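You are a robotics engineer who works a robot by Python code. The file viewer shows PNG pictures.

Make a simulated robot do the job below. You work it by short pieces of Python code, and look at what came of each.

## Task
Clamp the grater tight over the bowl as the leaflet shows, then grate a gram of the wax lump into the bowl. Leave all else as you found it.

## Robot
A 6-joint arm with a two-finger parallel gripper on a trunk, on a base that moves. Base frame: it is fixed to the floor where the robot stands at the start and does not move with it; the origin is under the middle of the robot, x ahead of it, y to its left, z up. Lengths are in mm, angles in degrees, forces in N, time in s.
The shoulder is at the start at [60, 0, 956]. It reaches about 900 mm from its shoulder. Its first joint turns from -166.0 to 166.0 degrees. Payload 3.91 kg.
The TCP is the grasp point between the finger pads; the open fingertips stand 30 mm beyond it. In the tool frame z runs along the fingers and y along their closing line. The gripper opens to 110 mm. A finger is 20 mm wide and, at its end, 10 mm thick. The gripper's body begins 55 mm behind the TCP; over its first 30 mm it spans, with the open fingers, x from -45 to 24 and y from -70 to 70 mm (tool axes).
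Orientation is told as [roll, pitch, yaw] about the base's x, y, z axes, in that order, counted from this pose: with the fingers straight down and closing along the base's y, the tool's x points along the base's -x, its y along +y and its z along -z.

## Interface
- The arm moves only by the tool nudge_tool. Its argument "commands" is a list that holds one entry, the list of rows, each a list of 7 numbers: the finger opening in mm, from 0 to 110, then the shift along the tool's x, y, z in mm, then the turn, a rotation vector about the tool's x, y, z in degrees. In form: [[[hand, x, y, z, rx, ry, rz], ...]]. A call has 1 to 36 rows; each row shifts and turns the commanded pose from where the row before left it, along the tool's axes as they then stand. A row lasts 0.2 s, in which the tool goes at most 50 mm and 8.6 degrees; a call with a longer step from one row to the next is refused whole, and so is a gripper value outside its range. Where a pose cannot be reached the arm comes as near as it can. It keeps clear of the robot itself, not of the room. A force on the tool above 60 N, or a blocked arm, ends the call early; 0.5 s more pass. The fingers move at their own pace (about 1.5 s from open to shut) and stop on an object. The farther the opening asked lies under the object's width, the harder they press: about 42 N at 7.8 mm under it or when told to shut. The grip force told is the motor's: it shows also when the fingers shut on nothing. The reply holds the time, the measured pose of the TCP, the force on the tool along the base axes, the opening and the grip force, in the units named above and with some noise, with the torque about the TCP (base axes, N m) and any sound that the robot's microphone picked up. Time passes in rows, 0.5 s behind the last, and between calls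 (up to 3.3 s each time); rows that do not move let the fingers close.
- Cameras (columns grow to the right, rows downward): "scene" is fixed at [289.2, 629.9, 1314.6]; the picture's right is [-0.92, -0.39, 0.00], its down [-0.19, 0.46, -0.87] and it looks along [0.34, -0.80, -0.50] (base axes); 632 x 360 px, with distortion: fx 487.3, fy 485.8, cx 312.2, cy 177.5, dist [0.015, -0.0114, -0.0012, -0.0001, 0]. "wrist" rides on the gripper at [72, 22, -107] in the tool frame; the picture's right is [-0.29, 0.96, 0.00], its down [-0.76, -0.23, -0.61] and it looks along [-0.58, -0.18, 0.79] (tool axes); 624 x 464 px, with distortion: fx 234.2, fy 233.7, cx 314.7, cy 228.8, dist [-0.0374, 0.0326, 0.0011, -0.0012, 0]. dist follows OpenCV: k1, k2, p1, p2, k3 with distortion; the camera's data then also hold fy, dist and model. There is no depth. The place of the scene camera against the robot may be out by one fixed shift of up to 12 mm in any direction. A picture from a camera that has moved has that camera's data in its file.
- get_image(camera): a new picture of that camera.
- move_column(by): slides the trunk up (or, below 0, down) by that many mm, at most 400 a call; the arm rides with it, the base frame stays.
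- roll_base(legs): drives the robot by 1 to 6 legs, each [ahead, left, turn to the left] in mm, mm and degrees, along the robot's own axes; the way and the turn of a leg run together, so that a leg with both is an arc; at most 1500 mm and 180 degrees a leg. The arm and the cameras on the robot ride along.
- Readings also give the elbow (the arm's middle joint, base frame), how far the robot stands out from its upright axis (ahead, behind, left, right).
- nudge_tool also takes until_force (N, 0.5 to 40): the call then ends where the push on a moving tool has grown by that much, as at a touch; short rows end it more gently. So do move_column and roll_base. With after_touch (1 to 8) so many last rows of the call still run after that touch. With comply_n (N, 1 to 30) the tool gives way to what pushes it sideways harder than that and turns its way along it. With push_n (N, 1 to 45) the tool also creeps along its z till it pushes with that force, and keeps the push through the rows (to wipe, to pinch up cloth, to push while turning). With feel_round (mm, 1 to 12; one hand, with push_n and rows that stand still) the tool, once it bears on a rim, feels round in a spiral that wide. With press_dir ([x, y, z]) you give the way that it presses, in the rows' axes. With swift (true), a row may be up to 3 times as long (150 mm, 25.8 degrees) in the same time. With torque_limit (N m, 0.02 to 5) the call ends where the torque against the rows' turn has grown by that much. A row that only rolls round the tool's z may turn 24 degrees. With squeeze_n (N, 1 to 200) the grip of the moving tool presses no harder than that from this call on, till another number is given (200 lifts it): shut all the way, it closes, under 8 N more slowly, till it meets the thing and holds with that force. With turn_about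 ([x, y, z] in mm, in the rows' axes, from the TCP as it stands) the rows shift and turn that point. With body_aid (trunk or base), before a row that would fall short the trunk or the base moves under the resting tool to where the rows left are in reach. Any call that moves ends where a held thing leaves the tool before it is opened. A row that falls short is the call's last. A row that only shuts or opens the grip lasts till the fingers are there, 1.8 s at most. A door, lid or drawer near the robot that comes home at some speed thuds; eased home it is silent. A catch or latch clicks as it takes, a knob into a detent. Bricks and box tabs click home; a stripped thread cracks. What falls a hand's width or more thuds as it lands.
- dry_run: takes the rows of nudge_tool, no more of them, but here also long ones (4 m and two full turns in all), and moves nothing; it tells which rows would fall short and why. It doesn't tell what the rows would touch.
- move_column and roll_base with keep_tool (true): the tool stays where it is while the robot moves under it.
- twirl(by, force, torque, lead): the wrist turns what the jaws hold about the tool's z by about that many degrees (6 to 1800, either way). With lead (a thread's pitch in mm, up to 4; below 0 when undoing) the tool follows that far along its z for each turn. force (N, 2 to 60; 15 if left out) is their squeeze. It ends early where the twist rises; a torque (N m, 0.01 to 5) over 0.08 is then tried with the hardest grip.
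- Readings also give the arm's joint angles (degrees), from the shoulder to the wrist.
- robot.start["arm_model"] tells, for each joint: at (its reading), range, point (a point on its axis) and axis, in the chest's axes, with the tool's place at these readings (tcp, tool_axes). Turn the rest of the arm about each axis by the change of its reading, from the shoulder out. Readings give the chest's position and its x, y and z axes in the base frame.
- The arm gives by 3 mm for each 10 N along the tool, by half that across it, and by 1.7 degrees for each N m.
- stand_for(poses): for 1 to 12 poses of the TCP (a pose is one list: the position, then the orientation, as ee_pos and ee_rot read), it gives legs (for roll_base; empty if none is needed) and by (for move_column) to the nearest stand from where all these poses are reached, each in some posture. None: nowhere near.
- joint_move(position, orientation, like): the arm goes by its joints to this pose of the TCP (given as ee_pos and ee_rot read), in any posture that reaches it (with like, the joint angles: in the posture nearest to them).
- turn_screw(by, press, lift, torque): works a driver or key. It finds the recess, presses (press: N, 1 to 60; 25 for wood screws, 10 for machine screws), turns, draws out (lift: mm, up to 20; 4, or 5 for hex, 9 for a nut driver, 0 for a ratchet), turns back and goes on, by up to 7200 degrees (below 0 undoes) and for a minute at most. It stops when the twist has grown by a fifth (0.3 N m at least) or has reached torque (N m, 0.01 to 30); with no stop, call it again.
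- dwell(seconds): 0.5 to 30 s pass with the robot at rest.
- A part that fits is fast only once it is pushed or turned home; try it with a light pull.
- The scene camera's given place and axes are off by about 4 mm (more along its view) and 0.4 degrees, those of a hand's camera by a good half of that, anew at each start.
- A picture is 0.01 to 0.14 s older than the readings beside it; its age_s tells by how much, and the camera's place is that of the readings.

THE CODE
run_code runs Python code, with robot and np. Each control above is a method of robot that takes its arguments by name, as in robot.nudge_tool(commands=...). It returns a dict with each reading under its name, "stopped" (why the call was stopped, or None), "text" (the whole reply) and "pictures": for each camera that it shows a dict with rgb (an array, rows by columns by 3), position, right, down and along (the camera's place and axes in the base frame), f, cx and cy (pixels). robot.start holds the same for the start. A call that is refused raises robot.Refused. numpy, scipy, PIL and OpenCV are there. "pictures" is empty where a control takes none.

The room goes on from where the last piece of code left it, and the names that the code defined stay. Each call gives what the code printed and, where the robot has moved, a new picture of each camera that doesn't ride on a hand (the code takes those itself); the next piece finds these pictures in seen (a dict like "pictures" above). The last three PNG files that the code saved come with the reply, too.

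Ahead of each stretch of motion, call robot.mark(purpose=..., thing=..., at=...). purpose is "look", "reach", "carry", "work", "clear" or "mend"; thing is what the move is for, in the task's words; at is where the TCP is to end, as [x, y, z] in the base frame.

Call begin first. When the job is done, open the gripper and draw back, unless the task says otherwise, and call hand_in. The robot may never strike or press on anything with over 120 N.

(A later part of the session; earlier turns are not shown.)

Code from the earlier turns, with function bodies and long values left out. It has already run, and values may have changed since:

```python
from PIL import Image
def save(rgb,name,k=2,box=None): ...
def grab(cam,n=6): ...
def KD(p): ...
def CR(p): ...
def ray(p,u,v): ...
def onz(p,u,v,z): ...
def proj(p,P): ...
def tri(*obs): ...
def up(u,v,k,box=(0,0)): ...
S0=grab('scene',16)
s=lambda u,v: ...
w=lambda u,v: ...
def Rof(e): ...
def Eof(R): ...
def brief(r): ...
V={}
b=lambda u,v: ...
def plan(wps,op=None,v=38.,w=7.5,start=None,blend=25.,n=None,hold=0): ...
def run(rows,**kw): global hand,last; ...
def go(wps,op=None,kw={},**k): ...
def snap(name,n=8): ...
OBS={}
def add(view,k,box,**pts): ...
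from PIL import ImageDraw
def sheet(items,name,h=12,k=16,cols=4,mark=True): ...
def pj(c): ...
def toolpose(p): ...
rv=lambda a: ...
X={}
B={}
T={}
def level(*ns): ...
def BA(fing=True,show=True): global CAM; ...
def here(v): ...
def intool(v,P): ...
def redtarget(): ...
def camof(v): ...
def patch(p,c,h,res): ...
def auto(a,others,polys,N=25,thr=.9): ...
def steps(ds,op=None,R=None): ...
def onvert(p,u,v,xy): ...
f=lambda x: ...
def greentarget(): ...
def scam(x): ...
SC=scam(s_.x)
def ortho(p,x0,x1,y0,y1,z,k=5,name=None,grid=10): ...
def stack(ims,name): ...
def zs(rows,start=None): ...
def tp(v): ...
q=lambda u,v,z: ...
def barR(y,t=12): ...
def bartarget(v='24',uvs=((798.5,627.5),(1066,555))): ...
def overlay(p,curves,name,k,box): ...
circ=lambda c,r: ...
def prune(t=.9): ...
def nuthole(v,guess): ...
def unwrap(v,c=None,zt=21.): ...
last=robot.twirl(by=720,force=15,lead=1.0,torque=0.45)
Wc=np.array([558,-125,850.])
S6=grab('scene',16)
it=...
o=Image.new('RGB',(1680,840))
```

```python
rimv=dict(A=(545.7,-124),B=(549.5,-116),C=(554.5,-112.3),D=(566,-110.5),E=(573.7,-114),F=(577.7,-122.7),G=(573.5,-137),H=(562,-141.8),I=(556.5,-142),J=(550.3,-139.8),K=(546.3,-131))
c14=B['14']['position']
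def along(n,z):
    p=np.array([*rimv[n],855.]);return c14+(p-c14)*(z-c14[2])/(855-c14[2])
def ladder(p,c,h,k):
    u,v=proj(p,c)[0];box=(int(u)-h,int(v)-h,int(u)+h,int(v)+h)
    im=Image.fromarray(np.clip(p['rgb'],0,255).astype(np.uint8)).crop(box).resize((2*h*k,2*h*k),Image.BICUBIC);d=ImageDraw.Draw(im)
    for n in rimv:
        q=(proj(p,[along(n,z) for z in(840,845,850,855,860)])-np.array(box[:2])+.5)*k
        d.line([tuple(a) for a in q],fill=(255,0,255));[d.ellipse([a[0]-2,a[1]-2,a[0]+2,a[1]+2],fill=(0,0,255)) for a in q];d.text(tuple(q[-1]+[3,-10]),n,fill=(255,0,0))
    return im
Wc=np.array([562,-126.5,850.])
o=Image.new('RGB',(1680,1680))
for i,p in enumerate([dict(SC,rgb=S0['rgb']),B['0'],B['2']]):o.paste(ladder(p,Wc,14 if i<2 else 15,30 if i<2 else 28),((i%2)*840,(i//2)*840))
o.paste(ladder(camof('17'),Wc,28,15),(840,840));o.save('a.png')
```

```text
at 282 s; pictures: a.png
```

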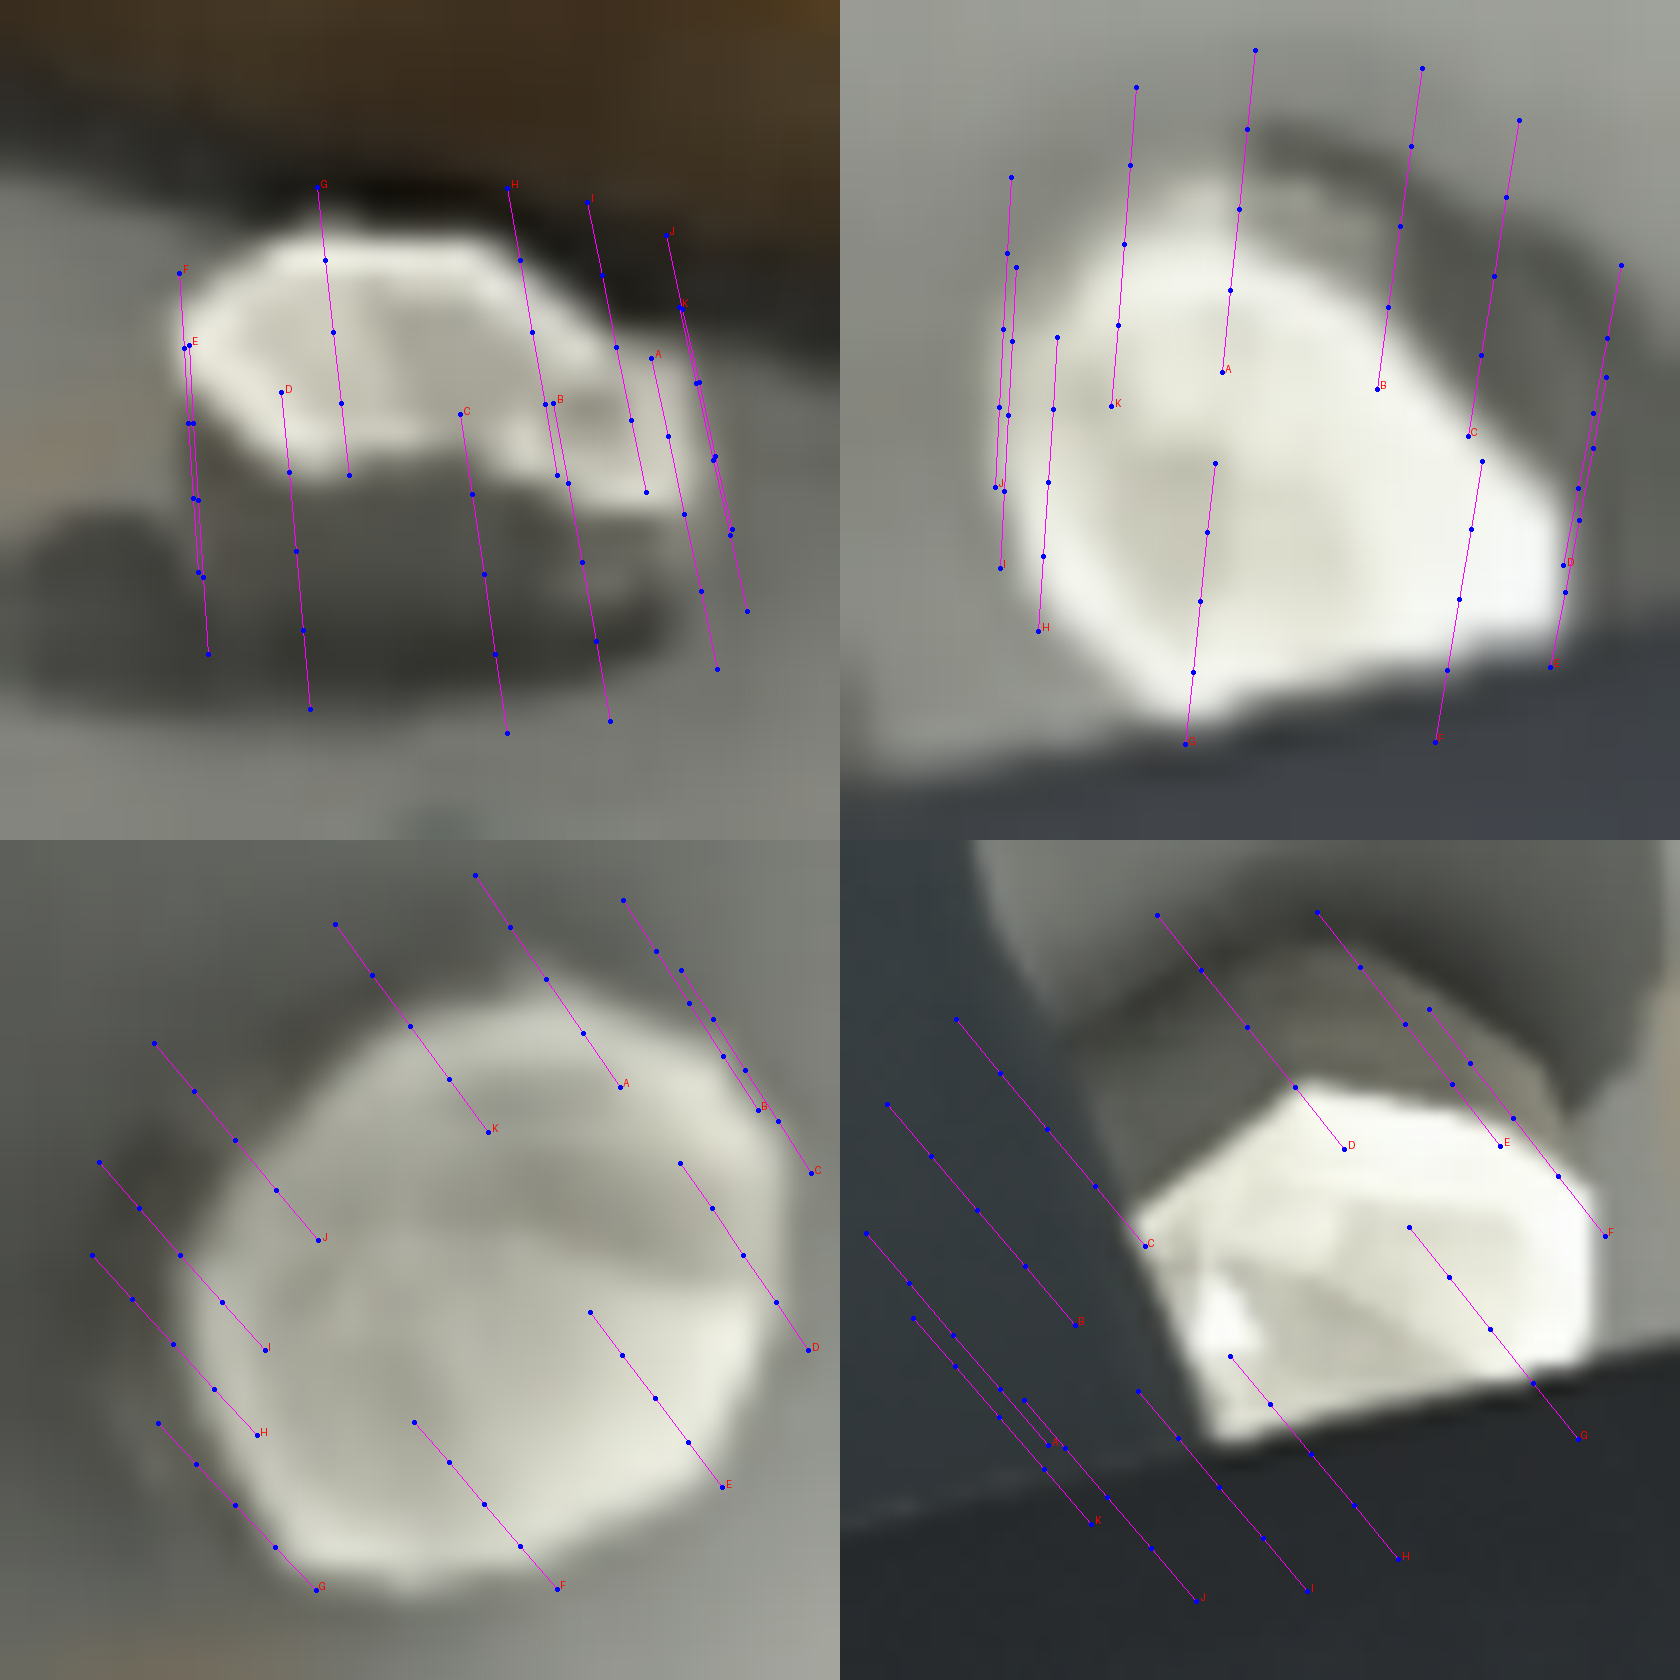

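```python
t=B['tool']
def onx(p,u,v,x):
    o,d=ray(p,u,v);return o+d*(x-o[0])/d[0]
for uv in[(393,897),(1445,668),(247,1080),(1617,838)]:print(onz(t,*up(*uv,3),-55),onx(t,*up(*uv,3),24),onx(t,*up(*uv,3),20))
# scene view at pose 14, in the tool frame
Pt,Rt=T['14'];Rc=Rt.T@CR(SC);st=dict(SC,position=Rt.T@(SC['position']-Pt),right=Rc[:,0],down=Rc[:,1],along=Rc[:,2])
for uv in[(255,343),(255,268),(690,420),(693,335),(705,325),(715,205),(280,250),(186,155)]:print(uv,onx(st,*up(*uv,8,(290,50)),22))
```

```text
[ 22.02 -55.7  -55.  ] [ 24.   -52.29 -57.09] [ 20.   -59.17 -52.87]
[ 21.85  55.57 -55.  ] [ 24.    54.11 -57.26] [ 20.    56.82 -53.06]
[  -7.99 -108.23  -55.  ] [ 24.   -52.8  -75.45] [ 20.   -59.73 -72.89]
[ -7.58  75.74 -55.  ] [ 24.    54.25 -75.3 ] [ 20.    56.97 -72.73]
(255, 343) [ 22.    54.43 -53.77]
(255, 268) [ 22.    54.66 -72.31]
(690, 420) [ 22.   -56.54 -53.48]
(693, 335) [ 22.   -55.85 -73.58]
(705, 325) [ 22.   -58.53 -76.35]
(715, 205) [  22.    -58.88 -104.07]
(280, 250) [ 22.    48.12 -77.69]
(186, 155) [ 22.    73.17 -97.02]
at 282 s; pictures: none, as the robot has not moved
```

```python
robot.mark(purpose='reach',thing='wax lump',at=[561.5,-126.5,875])
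go([([525,-440,1024],None),([545,-290,1024],[0,0,3])],op=42,start=tp('47'),blend=12,v=34)
snap('48',12);save(V['48']['rgb'],'w1.png',3,(0,0,624,340))
go([([561.5,-124,1010],[0,0,3]),([561.5,-125.5,925],None)],start=tp('48'),blend=22,v=34)
snap('49',12);print(tp('49'));save(V['49']['rgb'],'w2.png',3,(0,0,624,340))
S7=grab('scene',16);save(S7['rgb'],'s.png',10,(300,50,440,195))
```

```text
t 283.8 pos [544.4, -289.5, 1026.6] rot [-0.4, 0.1, 2.7] F [0.2, 0.6, 0.3] M [0.03, 0.01, 0.02] open 43.3 g 0.1 stop None J [-10.2, 27.4, 0.0, 86.0, -0.4, 66.8, 7.8]
   > joints allow a turn about the tool's z of: [160.0, -180.0]
t 286.8 pos [561.7, -126.0, 925.2] rot [0.1, -0.1, 3.1] F [0.4, 0.1, -0.5] M [-0.01, 0.0, -0.02] open 43.3 g 0.1 stop None J [-28.0, 45.1, 0.0, 76.8, 0.1, 57.8, 25.0]
   > joints allow a turn about the tool's z of: [140.0, -190.0]
(array([ 561.49, -125.78,  924.61]), array([ 0.14, -0.17,  3.09]))
at 287 s; pictures: scene, w1.png, w2.png, s.png
```

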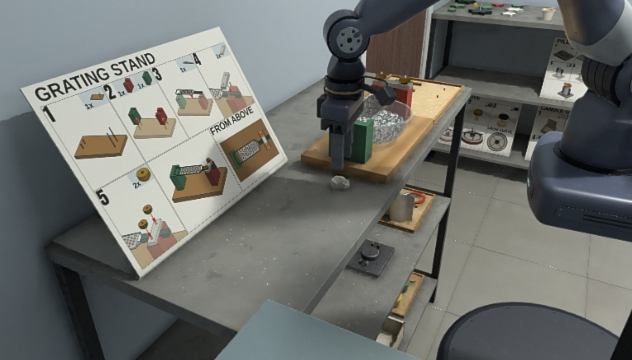

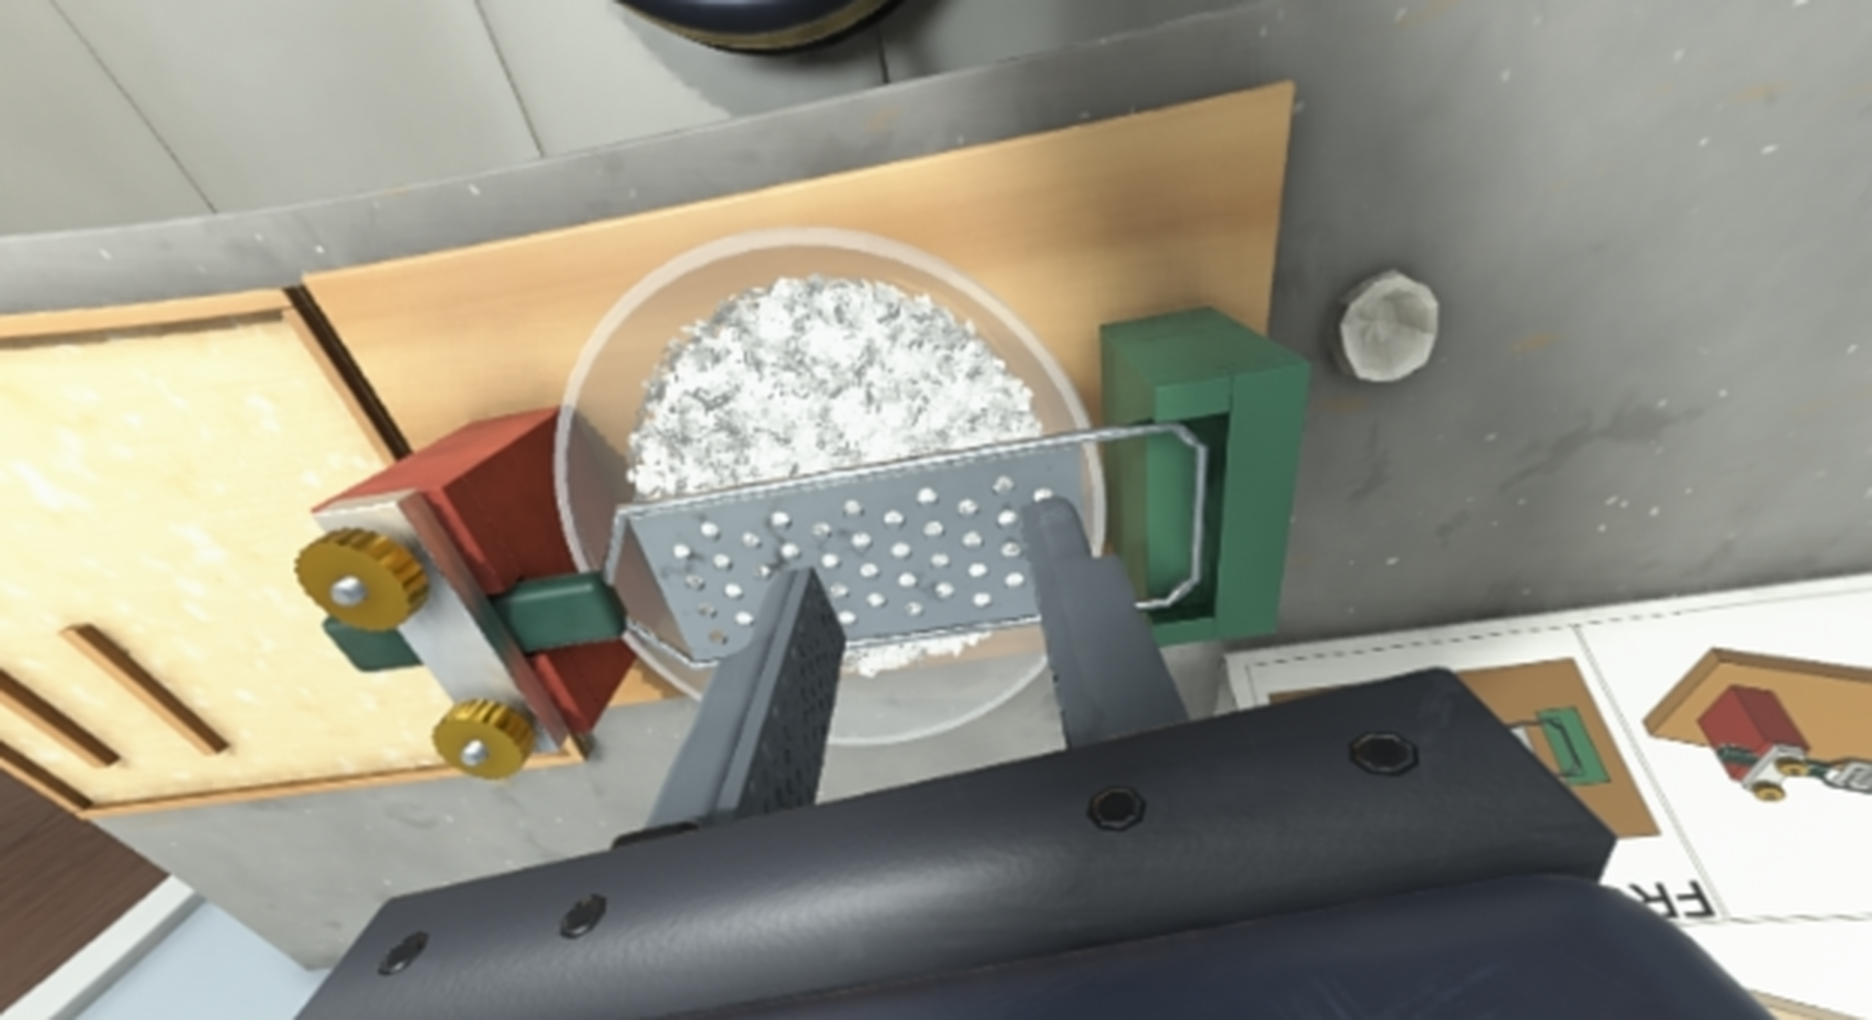

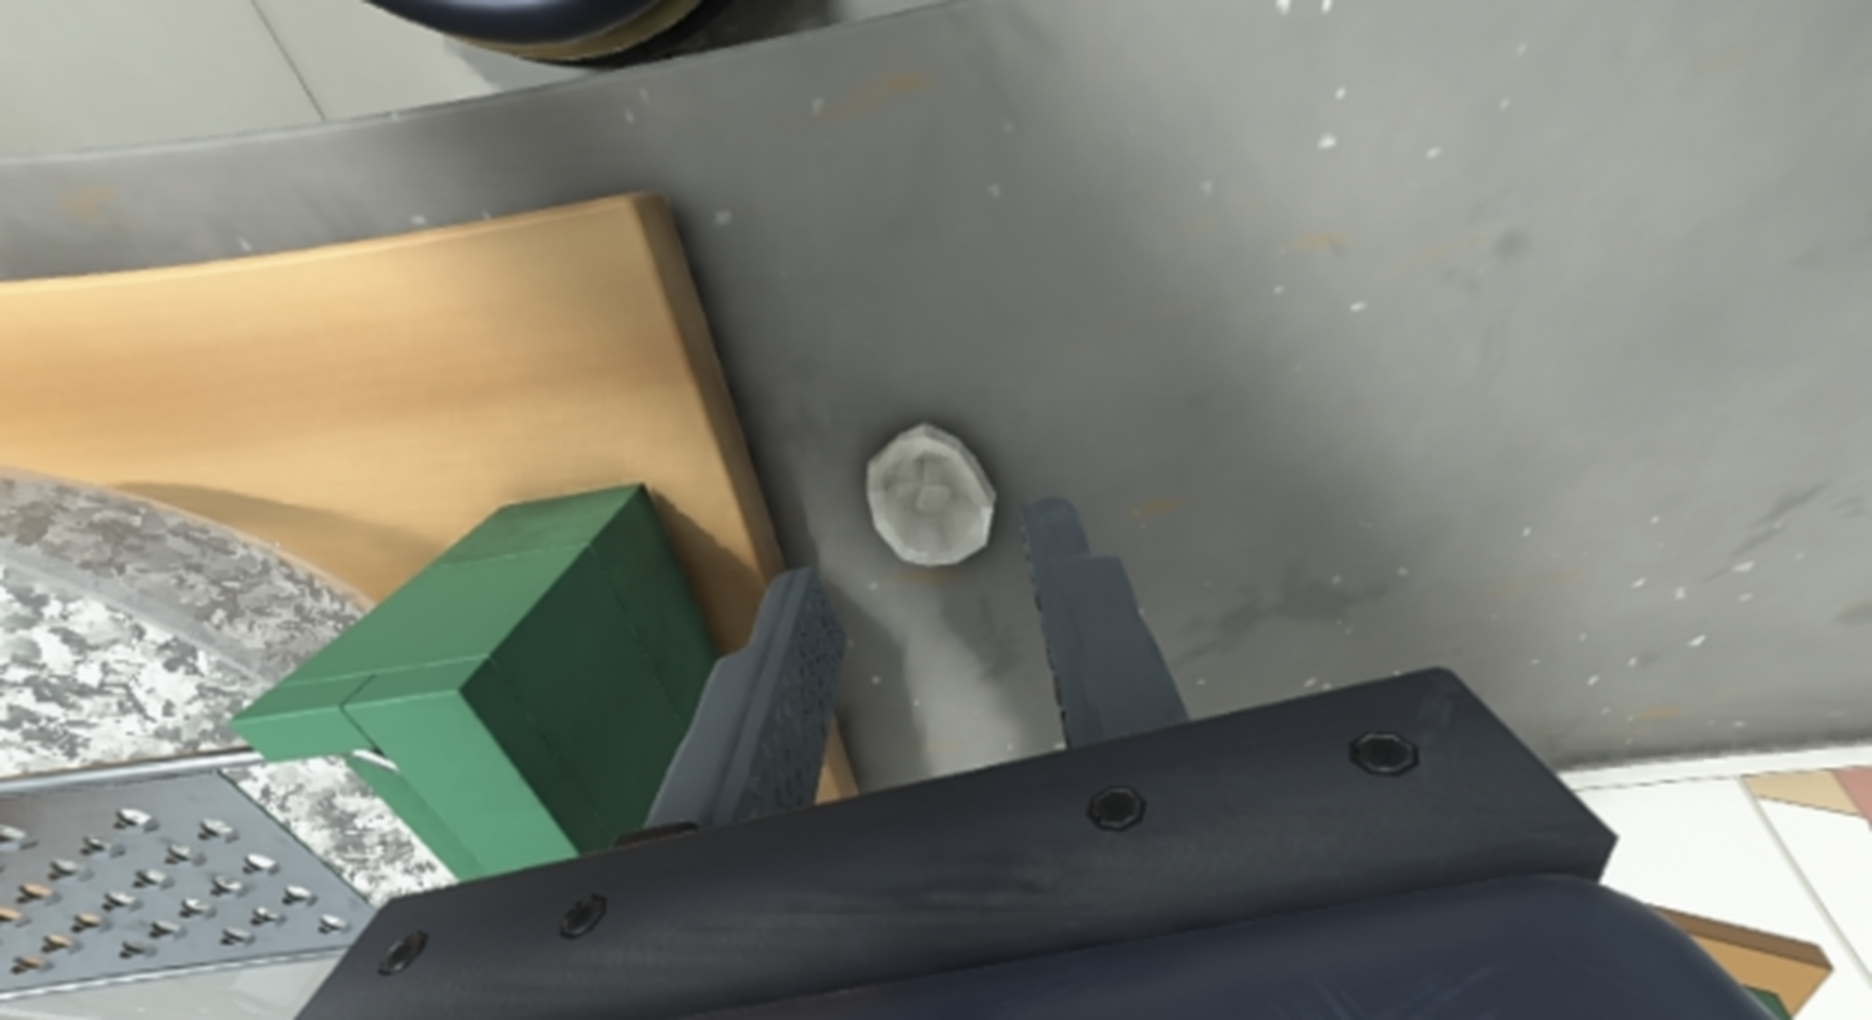

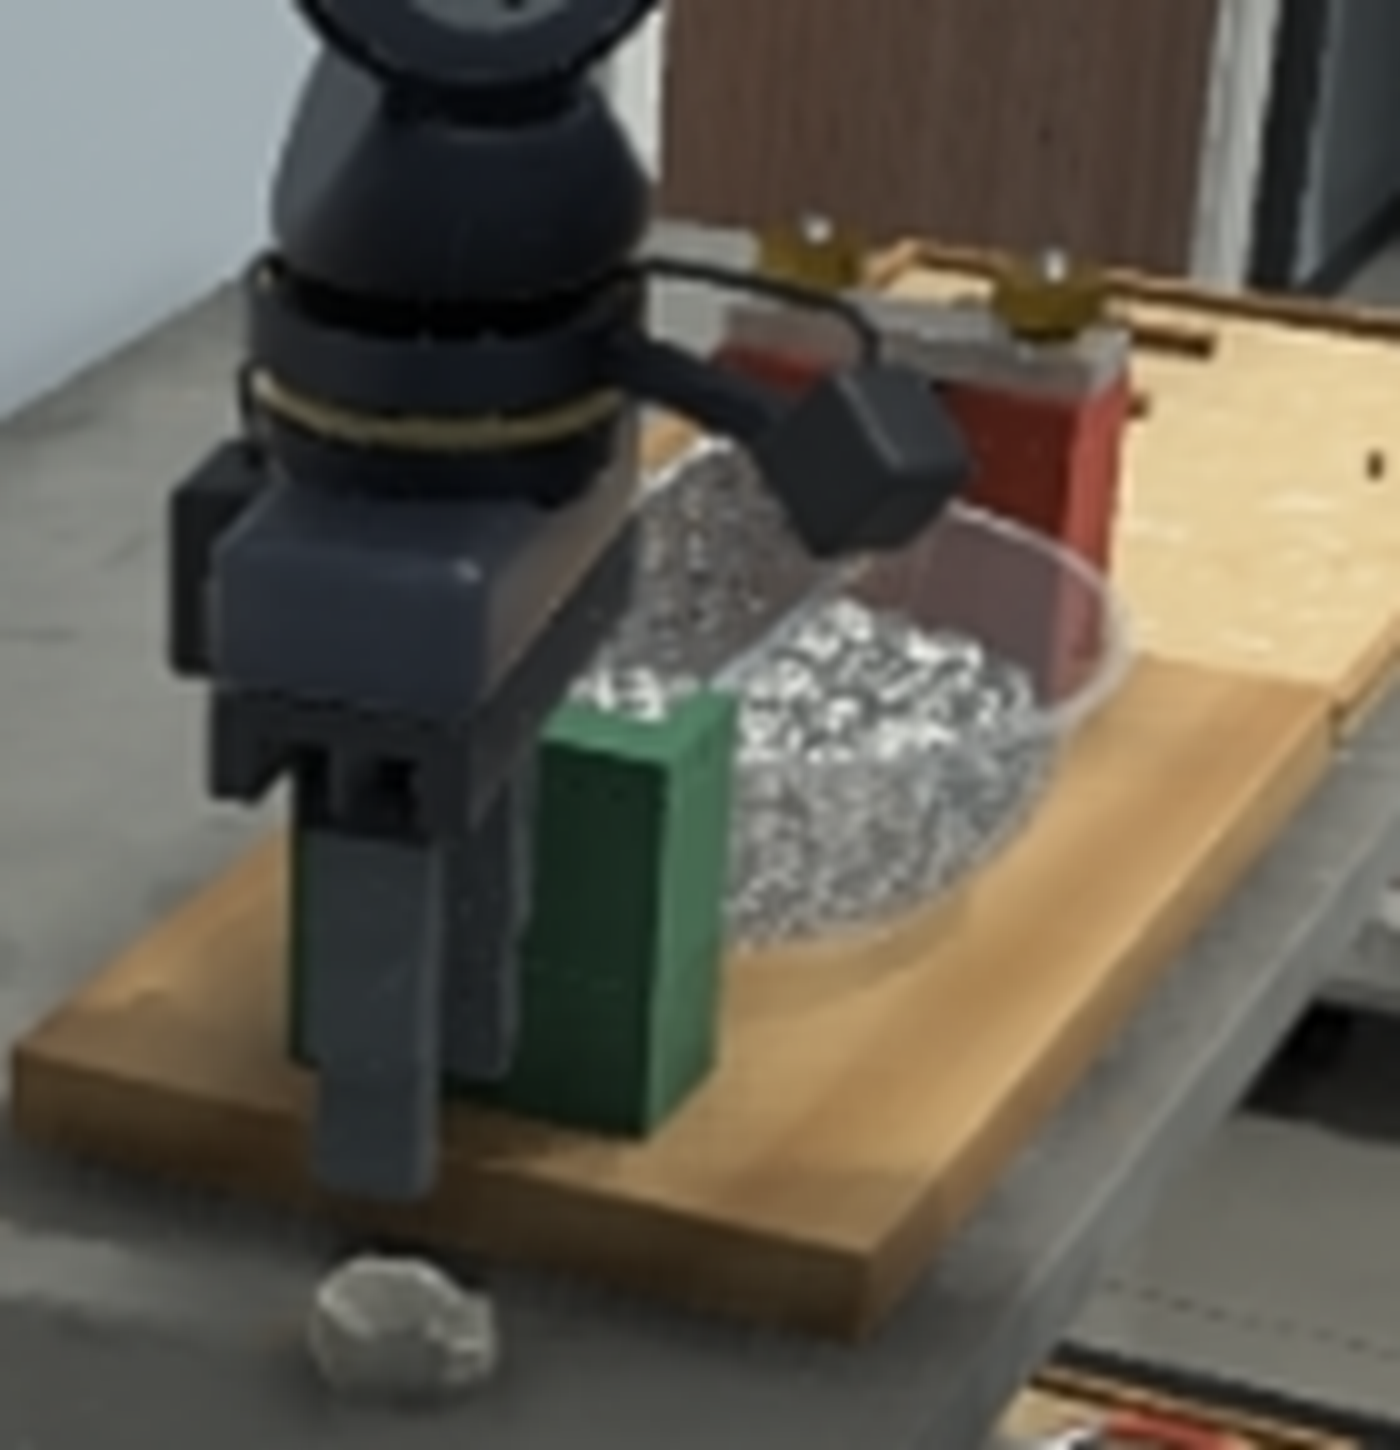

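```python
add('48',3,(0,0),bc1=(1293,83),bc2=(304,278),s1t=(345,594),s2t=(471,756),tc1=(281,290),G1=(1309,367),G2=(1156,388));add('49',3,(0,0),bc1=(630,199),G1=(460,689),G2=(230,720))
auto('49',['48','13','14','12'],[([(700,100),(1500,60),(1850,500),(1800,700),(1200,690),(1150,400),(780,400)],840)],N=16,thr=.9)
BA(show=False);prune();print(here('49'),X['G1'],X['G2'],np.array([X[n][2] for n in OBS if n.startswith(('_49','_12','_13'))]))
o=Image.new('RGB',(1680,1680))
for i,v in enumerate(('14','49','48')):o.paste(ortho(camof(v),530,590,-155,-95,856,k=14,grid=5),((i%2)*840,(i//2)*840))
o.save('c.png')
ortho(B['48'],510,620,-480,-180,939.5,k=6,name='b.png')
```

```text
matches 2
cam [-3.27  2.28  3.07 -0.17 -0.13 -0.01  9.86 28.31  0.69] sd [0.23 0.16 1.1  0.03 0.04 0.05 0.17 1.02 0.22] rms 0.22
big [('g1', '1', [-0.9, 0.3]), ('bh2', '1', [0.9, 0.6]), ('tc1', '10', [-1.3, 0.1]), ('tc2', '10', [-0.0, -1.3]), ('bcn', '5', [1.1, -0.3]), ('bcn', '11', [-0.0, -1.0]), ('pg1', '10', [0.5, 0.8]), ('st1', '5', [-0.3, -1.1]), ('st1', '10', [0.2, -1.0])]
(array([ 561.  , -126.29,  925.63]), array([ 0.1 , -0.08,  3.13])) [ 536.11 -191.49  946.67] [ 532.65 -228.44  946.87] [837.93 837.25 843.3  842.02 843.18 842.06 842.97 844.39 842.95 842.14 841.31 841.   842.53 842.87 841.81 836.55 839.37 838.66 839.2  843.34 846.08 842.23
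 851.22 839.94 840.15 840.39 840.54]
at 287 s; pictures: c.png, b.png
```

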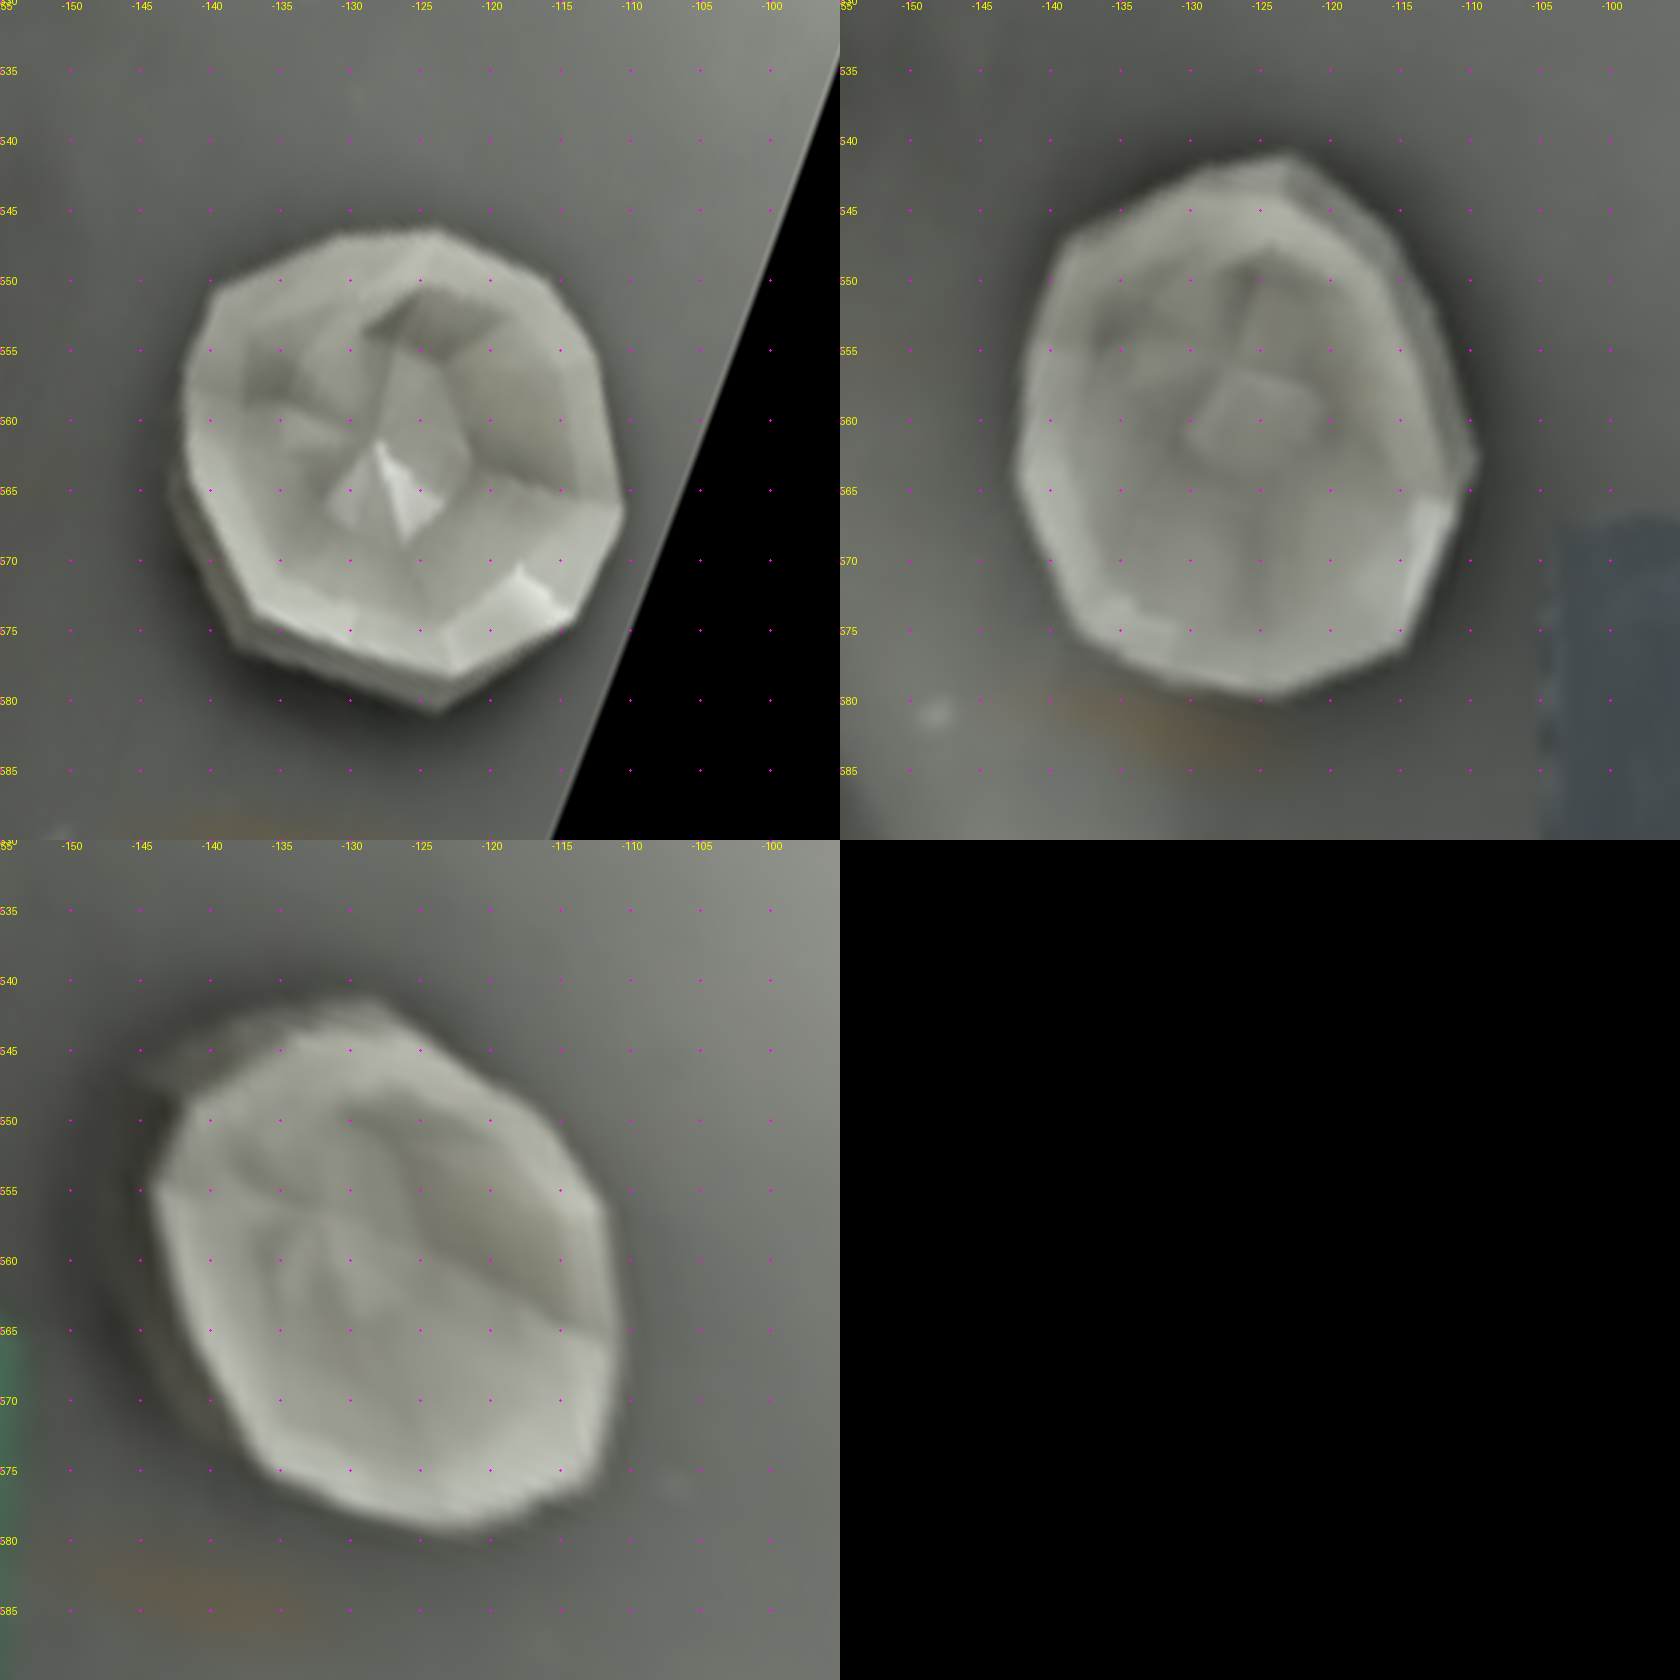

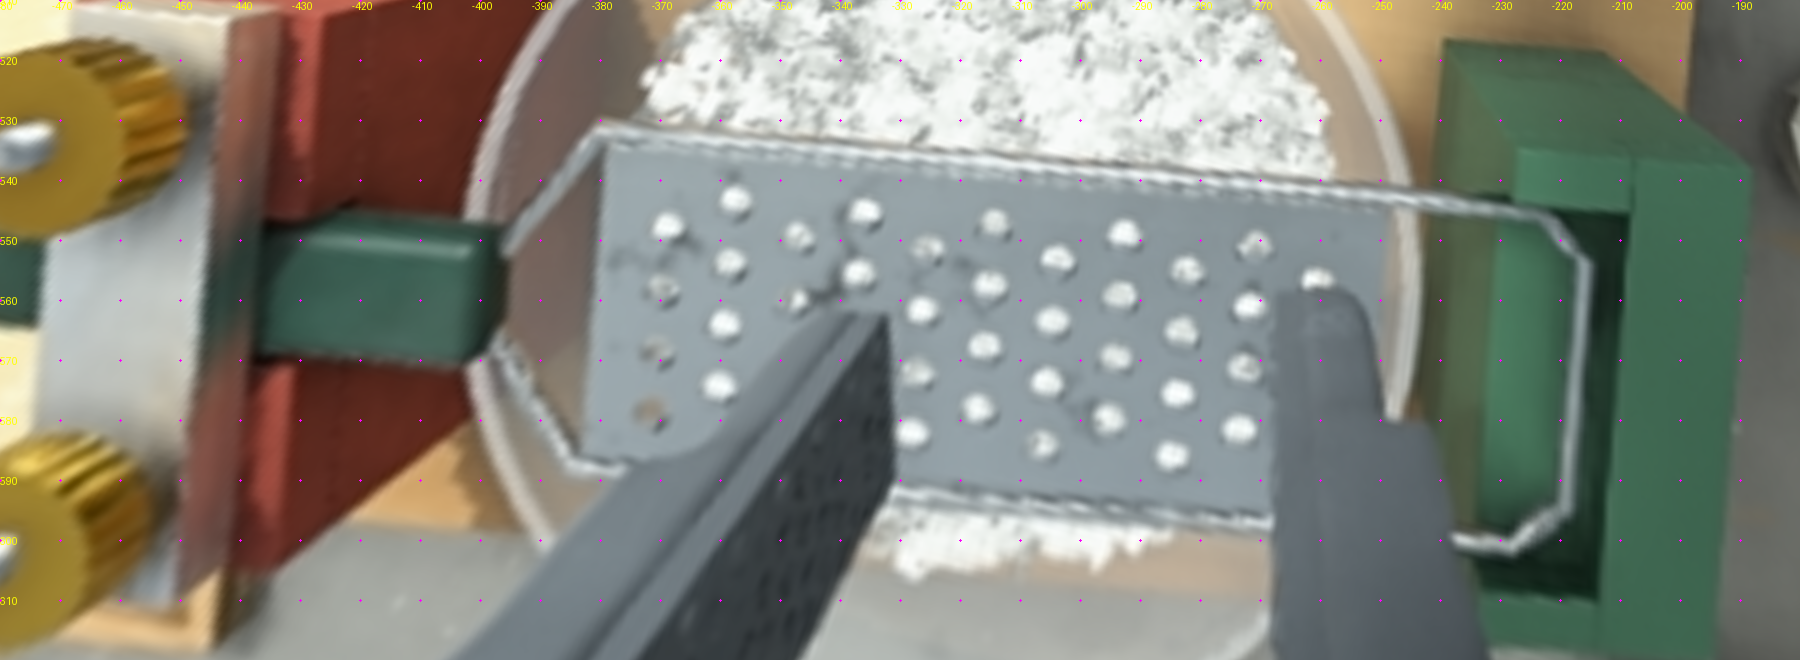

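```python
WP=np.array([562.2,-126.2,876.0])
r=go([([562.2,-126.2,900],[0,0,11]),(WP,None)],start=here('49'),v=5,w=3,blend=3,op=43.3,kw=dict(until_force=4))
snap('50',12);print(tp('50'))
c=camof('50');ortho(c,530,590,-155,-95,856,k=14,grid=5,name='c.png')
g=lambda P:c['rgb'][int(proj(c,P)[0][1]),int(proj(c,P)[0][0])].mean();vals=[g(P) for P in([570,-113.8,856],[574,-135,856],[547,-124,854],[535,-126,841])];print(vals)
if r['stopped'] is None and min(vals[:3])>vals[3]+12:
    run([[10,0,0,0,0,0,0]]*2,squeeze_n=200);snap('51',12);print(tp('51'));save(V['51']['rgb'],'b.png',12,(255,150,365,240))
else: save(V['50']['rgb'],'w.png',3,(0,0,624,340))
```

```text
t 289.4 pos [563.0, -127.0, 875.1] rot [0.4, -0.2, 11.1] F [-0.6, -1.1, -0.4] M [0.01, 0.01, 0.01] open 43.3 g 0.0 stop None J [-27.9, 50.4, 0.0, 77.7, 0.4, 51.6, 16.9]
   > joints allow a turn about the tool's z of: [150.0, -190.0]
(array([ 562.8 , -126.53,  874.24]), array([ 0.38, -0.15, 11.07]))
[np.float64(141.05555555555554), np.float64(119.75), np.float64(150.91666666666666), np.float64(84.05555555555556)]
t 290.4 pos [563.2, -127.3, 875.3] rot [0.4, -0.1, 11.1] F [-0.5, -0.1, -0.3] M [0.01, -0.03, 0.02] open 31.2 g 42.8 stop None J [-27.8, 50.4, 0.0, 77.6, 0.3, 51.7, 16.9]
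   > mean force: [0.11, -0.17, -0.01]
   > joints allow a turn about the tool's z of: [150.0, -190.0]
(array([ 562.96, -126.84,  874.42]), array([ 0.35, -0.07, 11.07]))
at 290 s; pictures: scene, c.png, b.png
```

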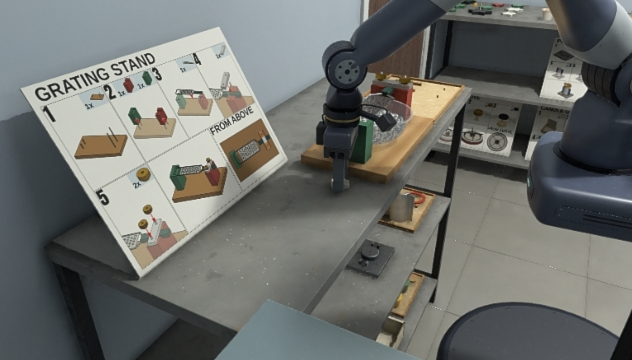

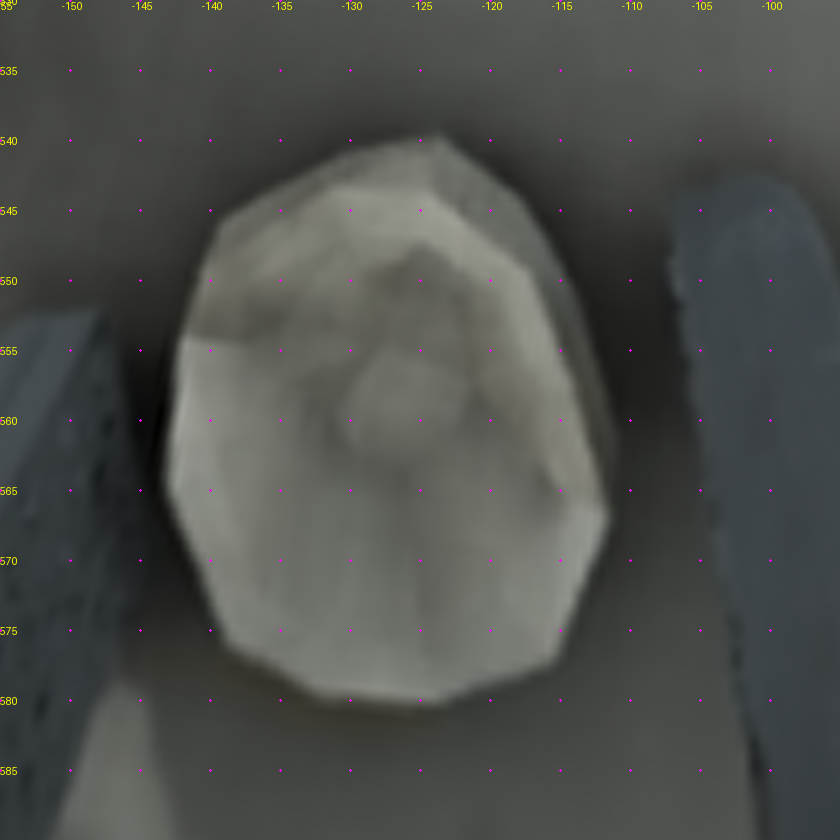

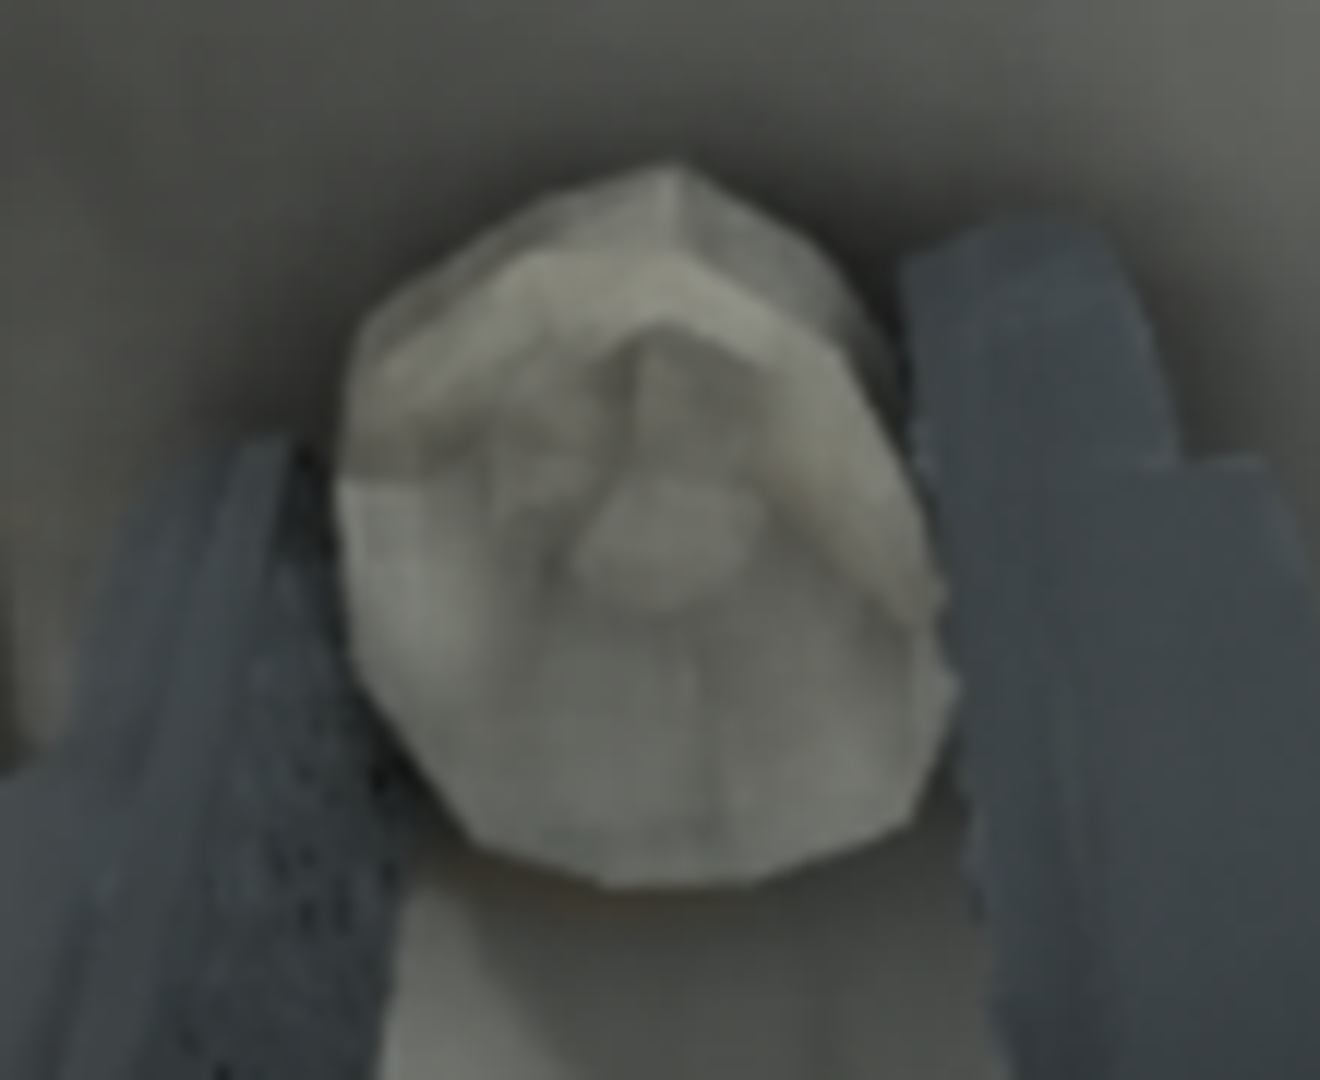

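```python
auto('49',['50','51'],[([(700,60),(1600,20),(1850,500),(1800,700),(1200,690),(1150,400),(780,400)],840.5)],N=22,thr=.9)
BA(show=False);prune();print(here('51'),here('49'),np.array([X[n][2] for n in OBS if n.startswith('_49')]),X['bc1'])
print(onvert(B['49'],*up(665,196,3),X['bc1']),onvert(B['5'],*up(1428,511,3),X['bc3']),onvert(B['11'],*up(259,287,3),X['bc3']),X['gb2'])
S8=grab('scene',16);save(S8['rgb'],'s.png',24,(320,160,360,200))
```

```text
matches 26
cam [-3.28  2.31  3.09 -0.17 -0.14  0.    9.86 28.31  0.69] sd [0.23 0.16 1.1  0.03 0.04 0.05 0.17 1.02 0.22] rms 0.21
big [('g1', '1', [-0.9, 0.3]), ('bh2', '1', [0.9, 0.6]), ('tc1', '10', [-1.3, 0.1]), ('tc2', '10', [-0.0, -1.3]), ('bcn', '5', [1.1, -0.3]), ('bcn', '11', [-0.0, -1.0]), ('pg1', '10', [0.5, 0.8]), ('st1', '5', [-0.3, -1.1]), ('st1', '10', [0.2, -1.0])]
(array([ 562.85, -126.61,  874.45]), array([ 0.36, -0.07, 11.06])) (array([ 561.08, -126.48,  925.53]), array([ 0.09, -0.09,  3.15])) [840.35 840.41 839.67 841.47 839.83 841.56 842.04 841.62 840.93 840.27 841.26 839.45 838.34 838.98] [ 483.5  -166.86  863.33]
[ 483.91 -166.91  841.93] [ 643.13 -500.74  844.25] [ 642.2  -500.11  843.71] [ 550.35 -573.07  845.8 ]
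at 290 s; pictures: s.png
```

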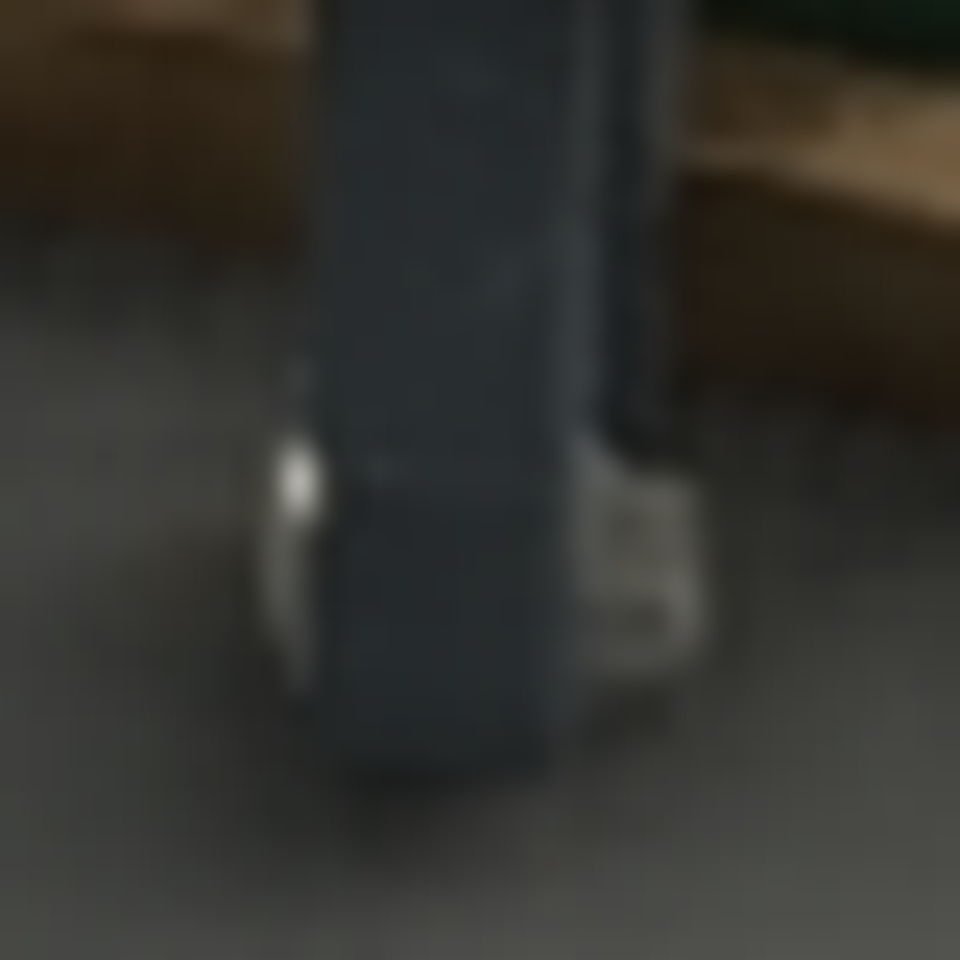

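```python
AX=np.array([np.sin(np.radians(4.8)),np.cos(np.radians(4.8)),0]);BC=np.array([565,-316,0.])
def onblade(y,z): return BC+AX*(y+316)/AX[1]+[0,0,z]
robot.mark(purpose='carry',thing='wax lump onto the grater',at=[567.2,-290,974])
go([([563,-127,1005],[0,0,4]),(onblade(-280,1005),[0,0,-4.8]),(onblade(-290,983),None)],start=here('51'),v=30,blend=14)
snap('52',12);print(tp('52'));save(V['52']['rgb'],'w.png',3,(0,0,624,340));S9=grab('scene',16);save(S9['rgb'],'s.png',14,(325,75,420,160));save(V['52']['rgb'],'b.png',12,(255,150,365,240))
```

```text
t 293.4 pos [565.3, -288.6, 982.5] rot [-0.3, 0.0, -4.8] F [-0.6, -0.5, -0.2] M [0.01, 0.0, 0.0] open 30.9 g 42.1 stop None J [-9.6, 33.9, 0.0, 84.5, -0.3, 61.8, 14.8]
   > joints allow a turn about the tool's z of: [150.0, -180.0]
(array([ 566.59, -288.24,  982.82]), array([-0.35,  0.08, -4.78]))
at 293 s; pictures: scene, w.png, s.png, b.png
```

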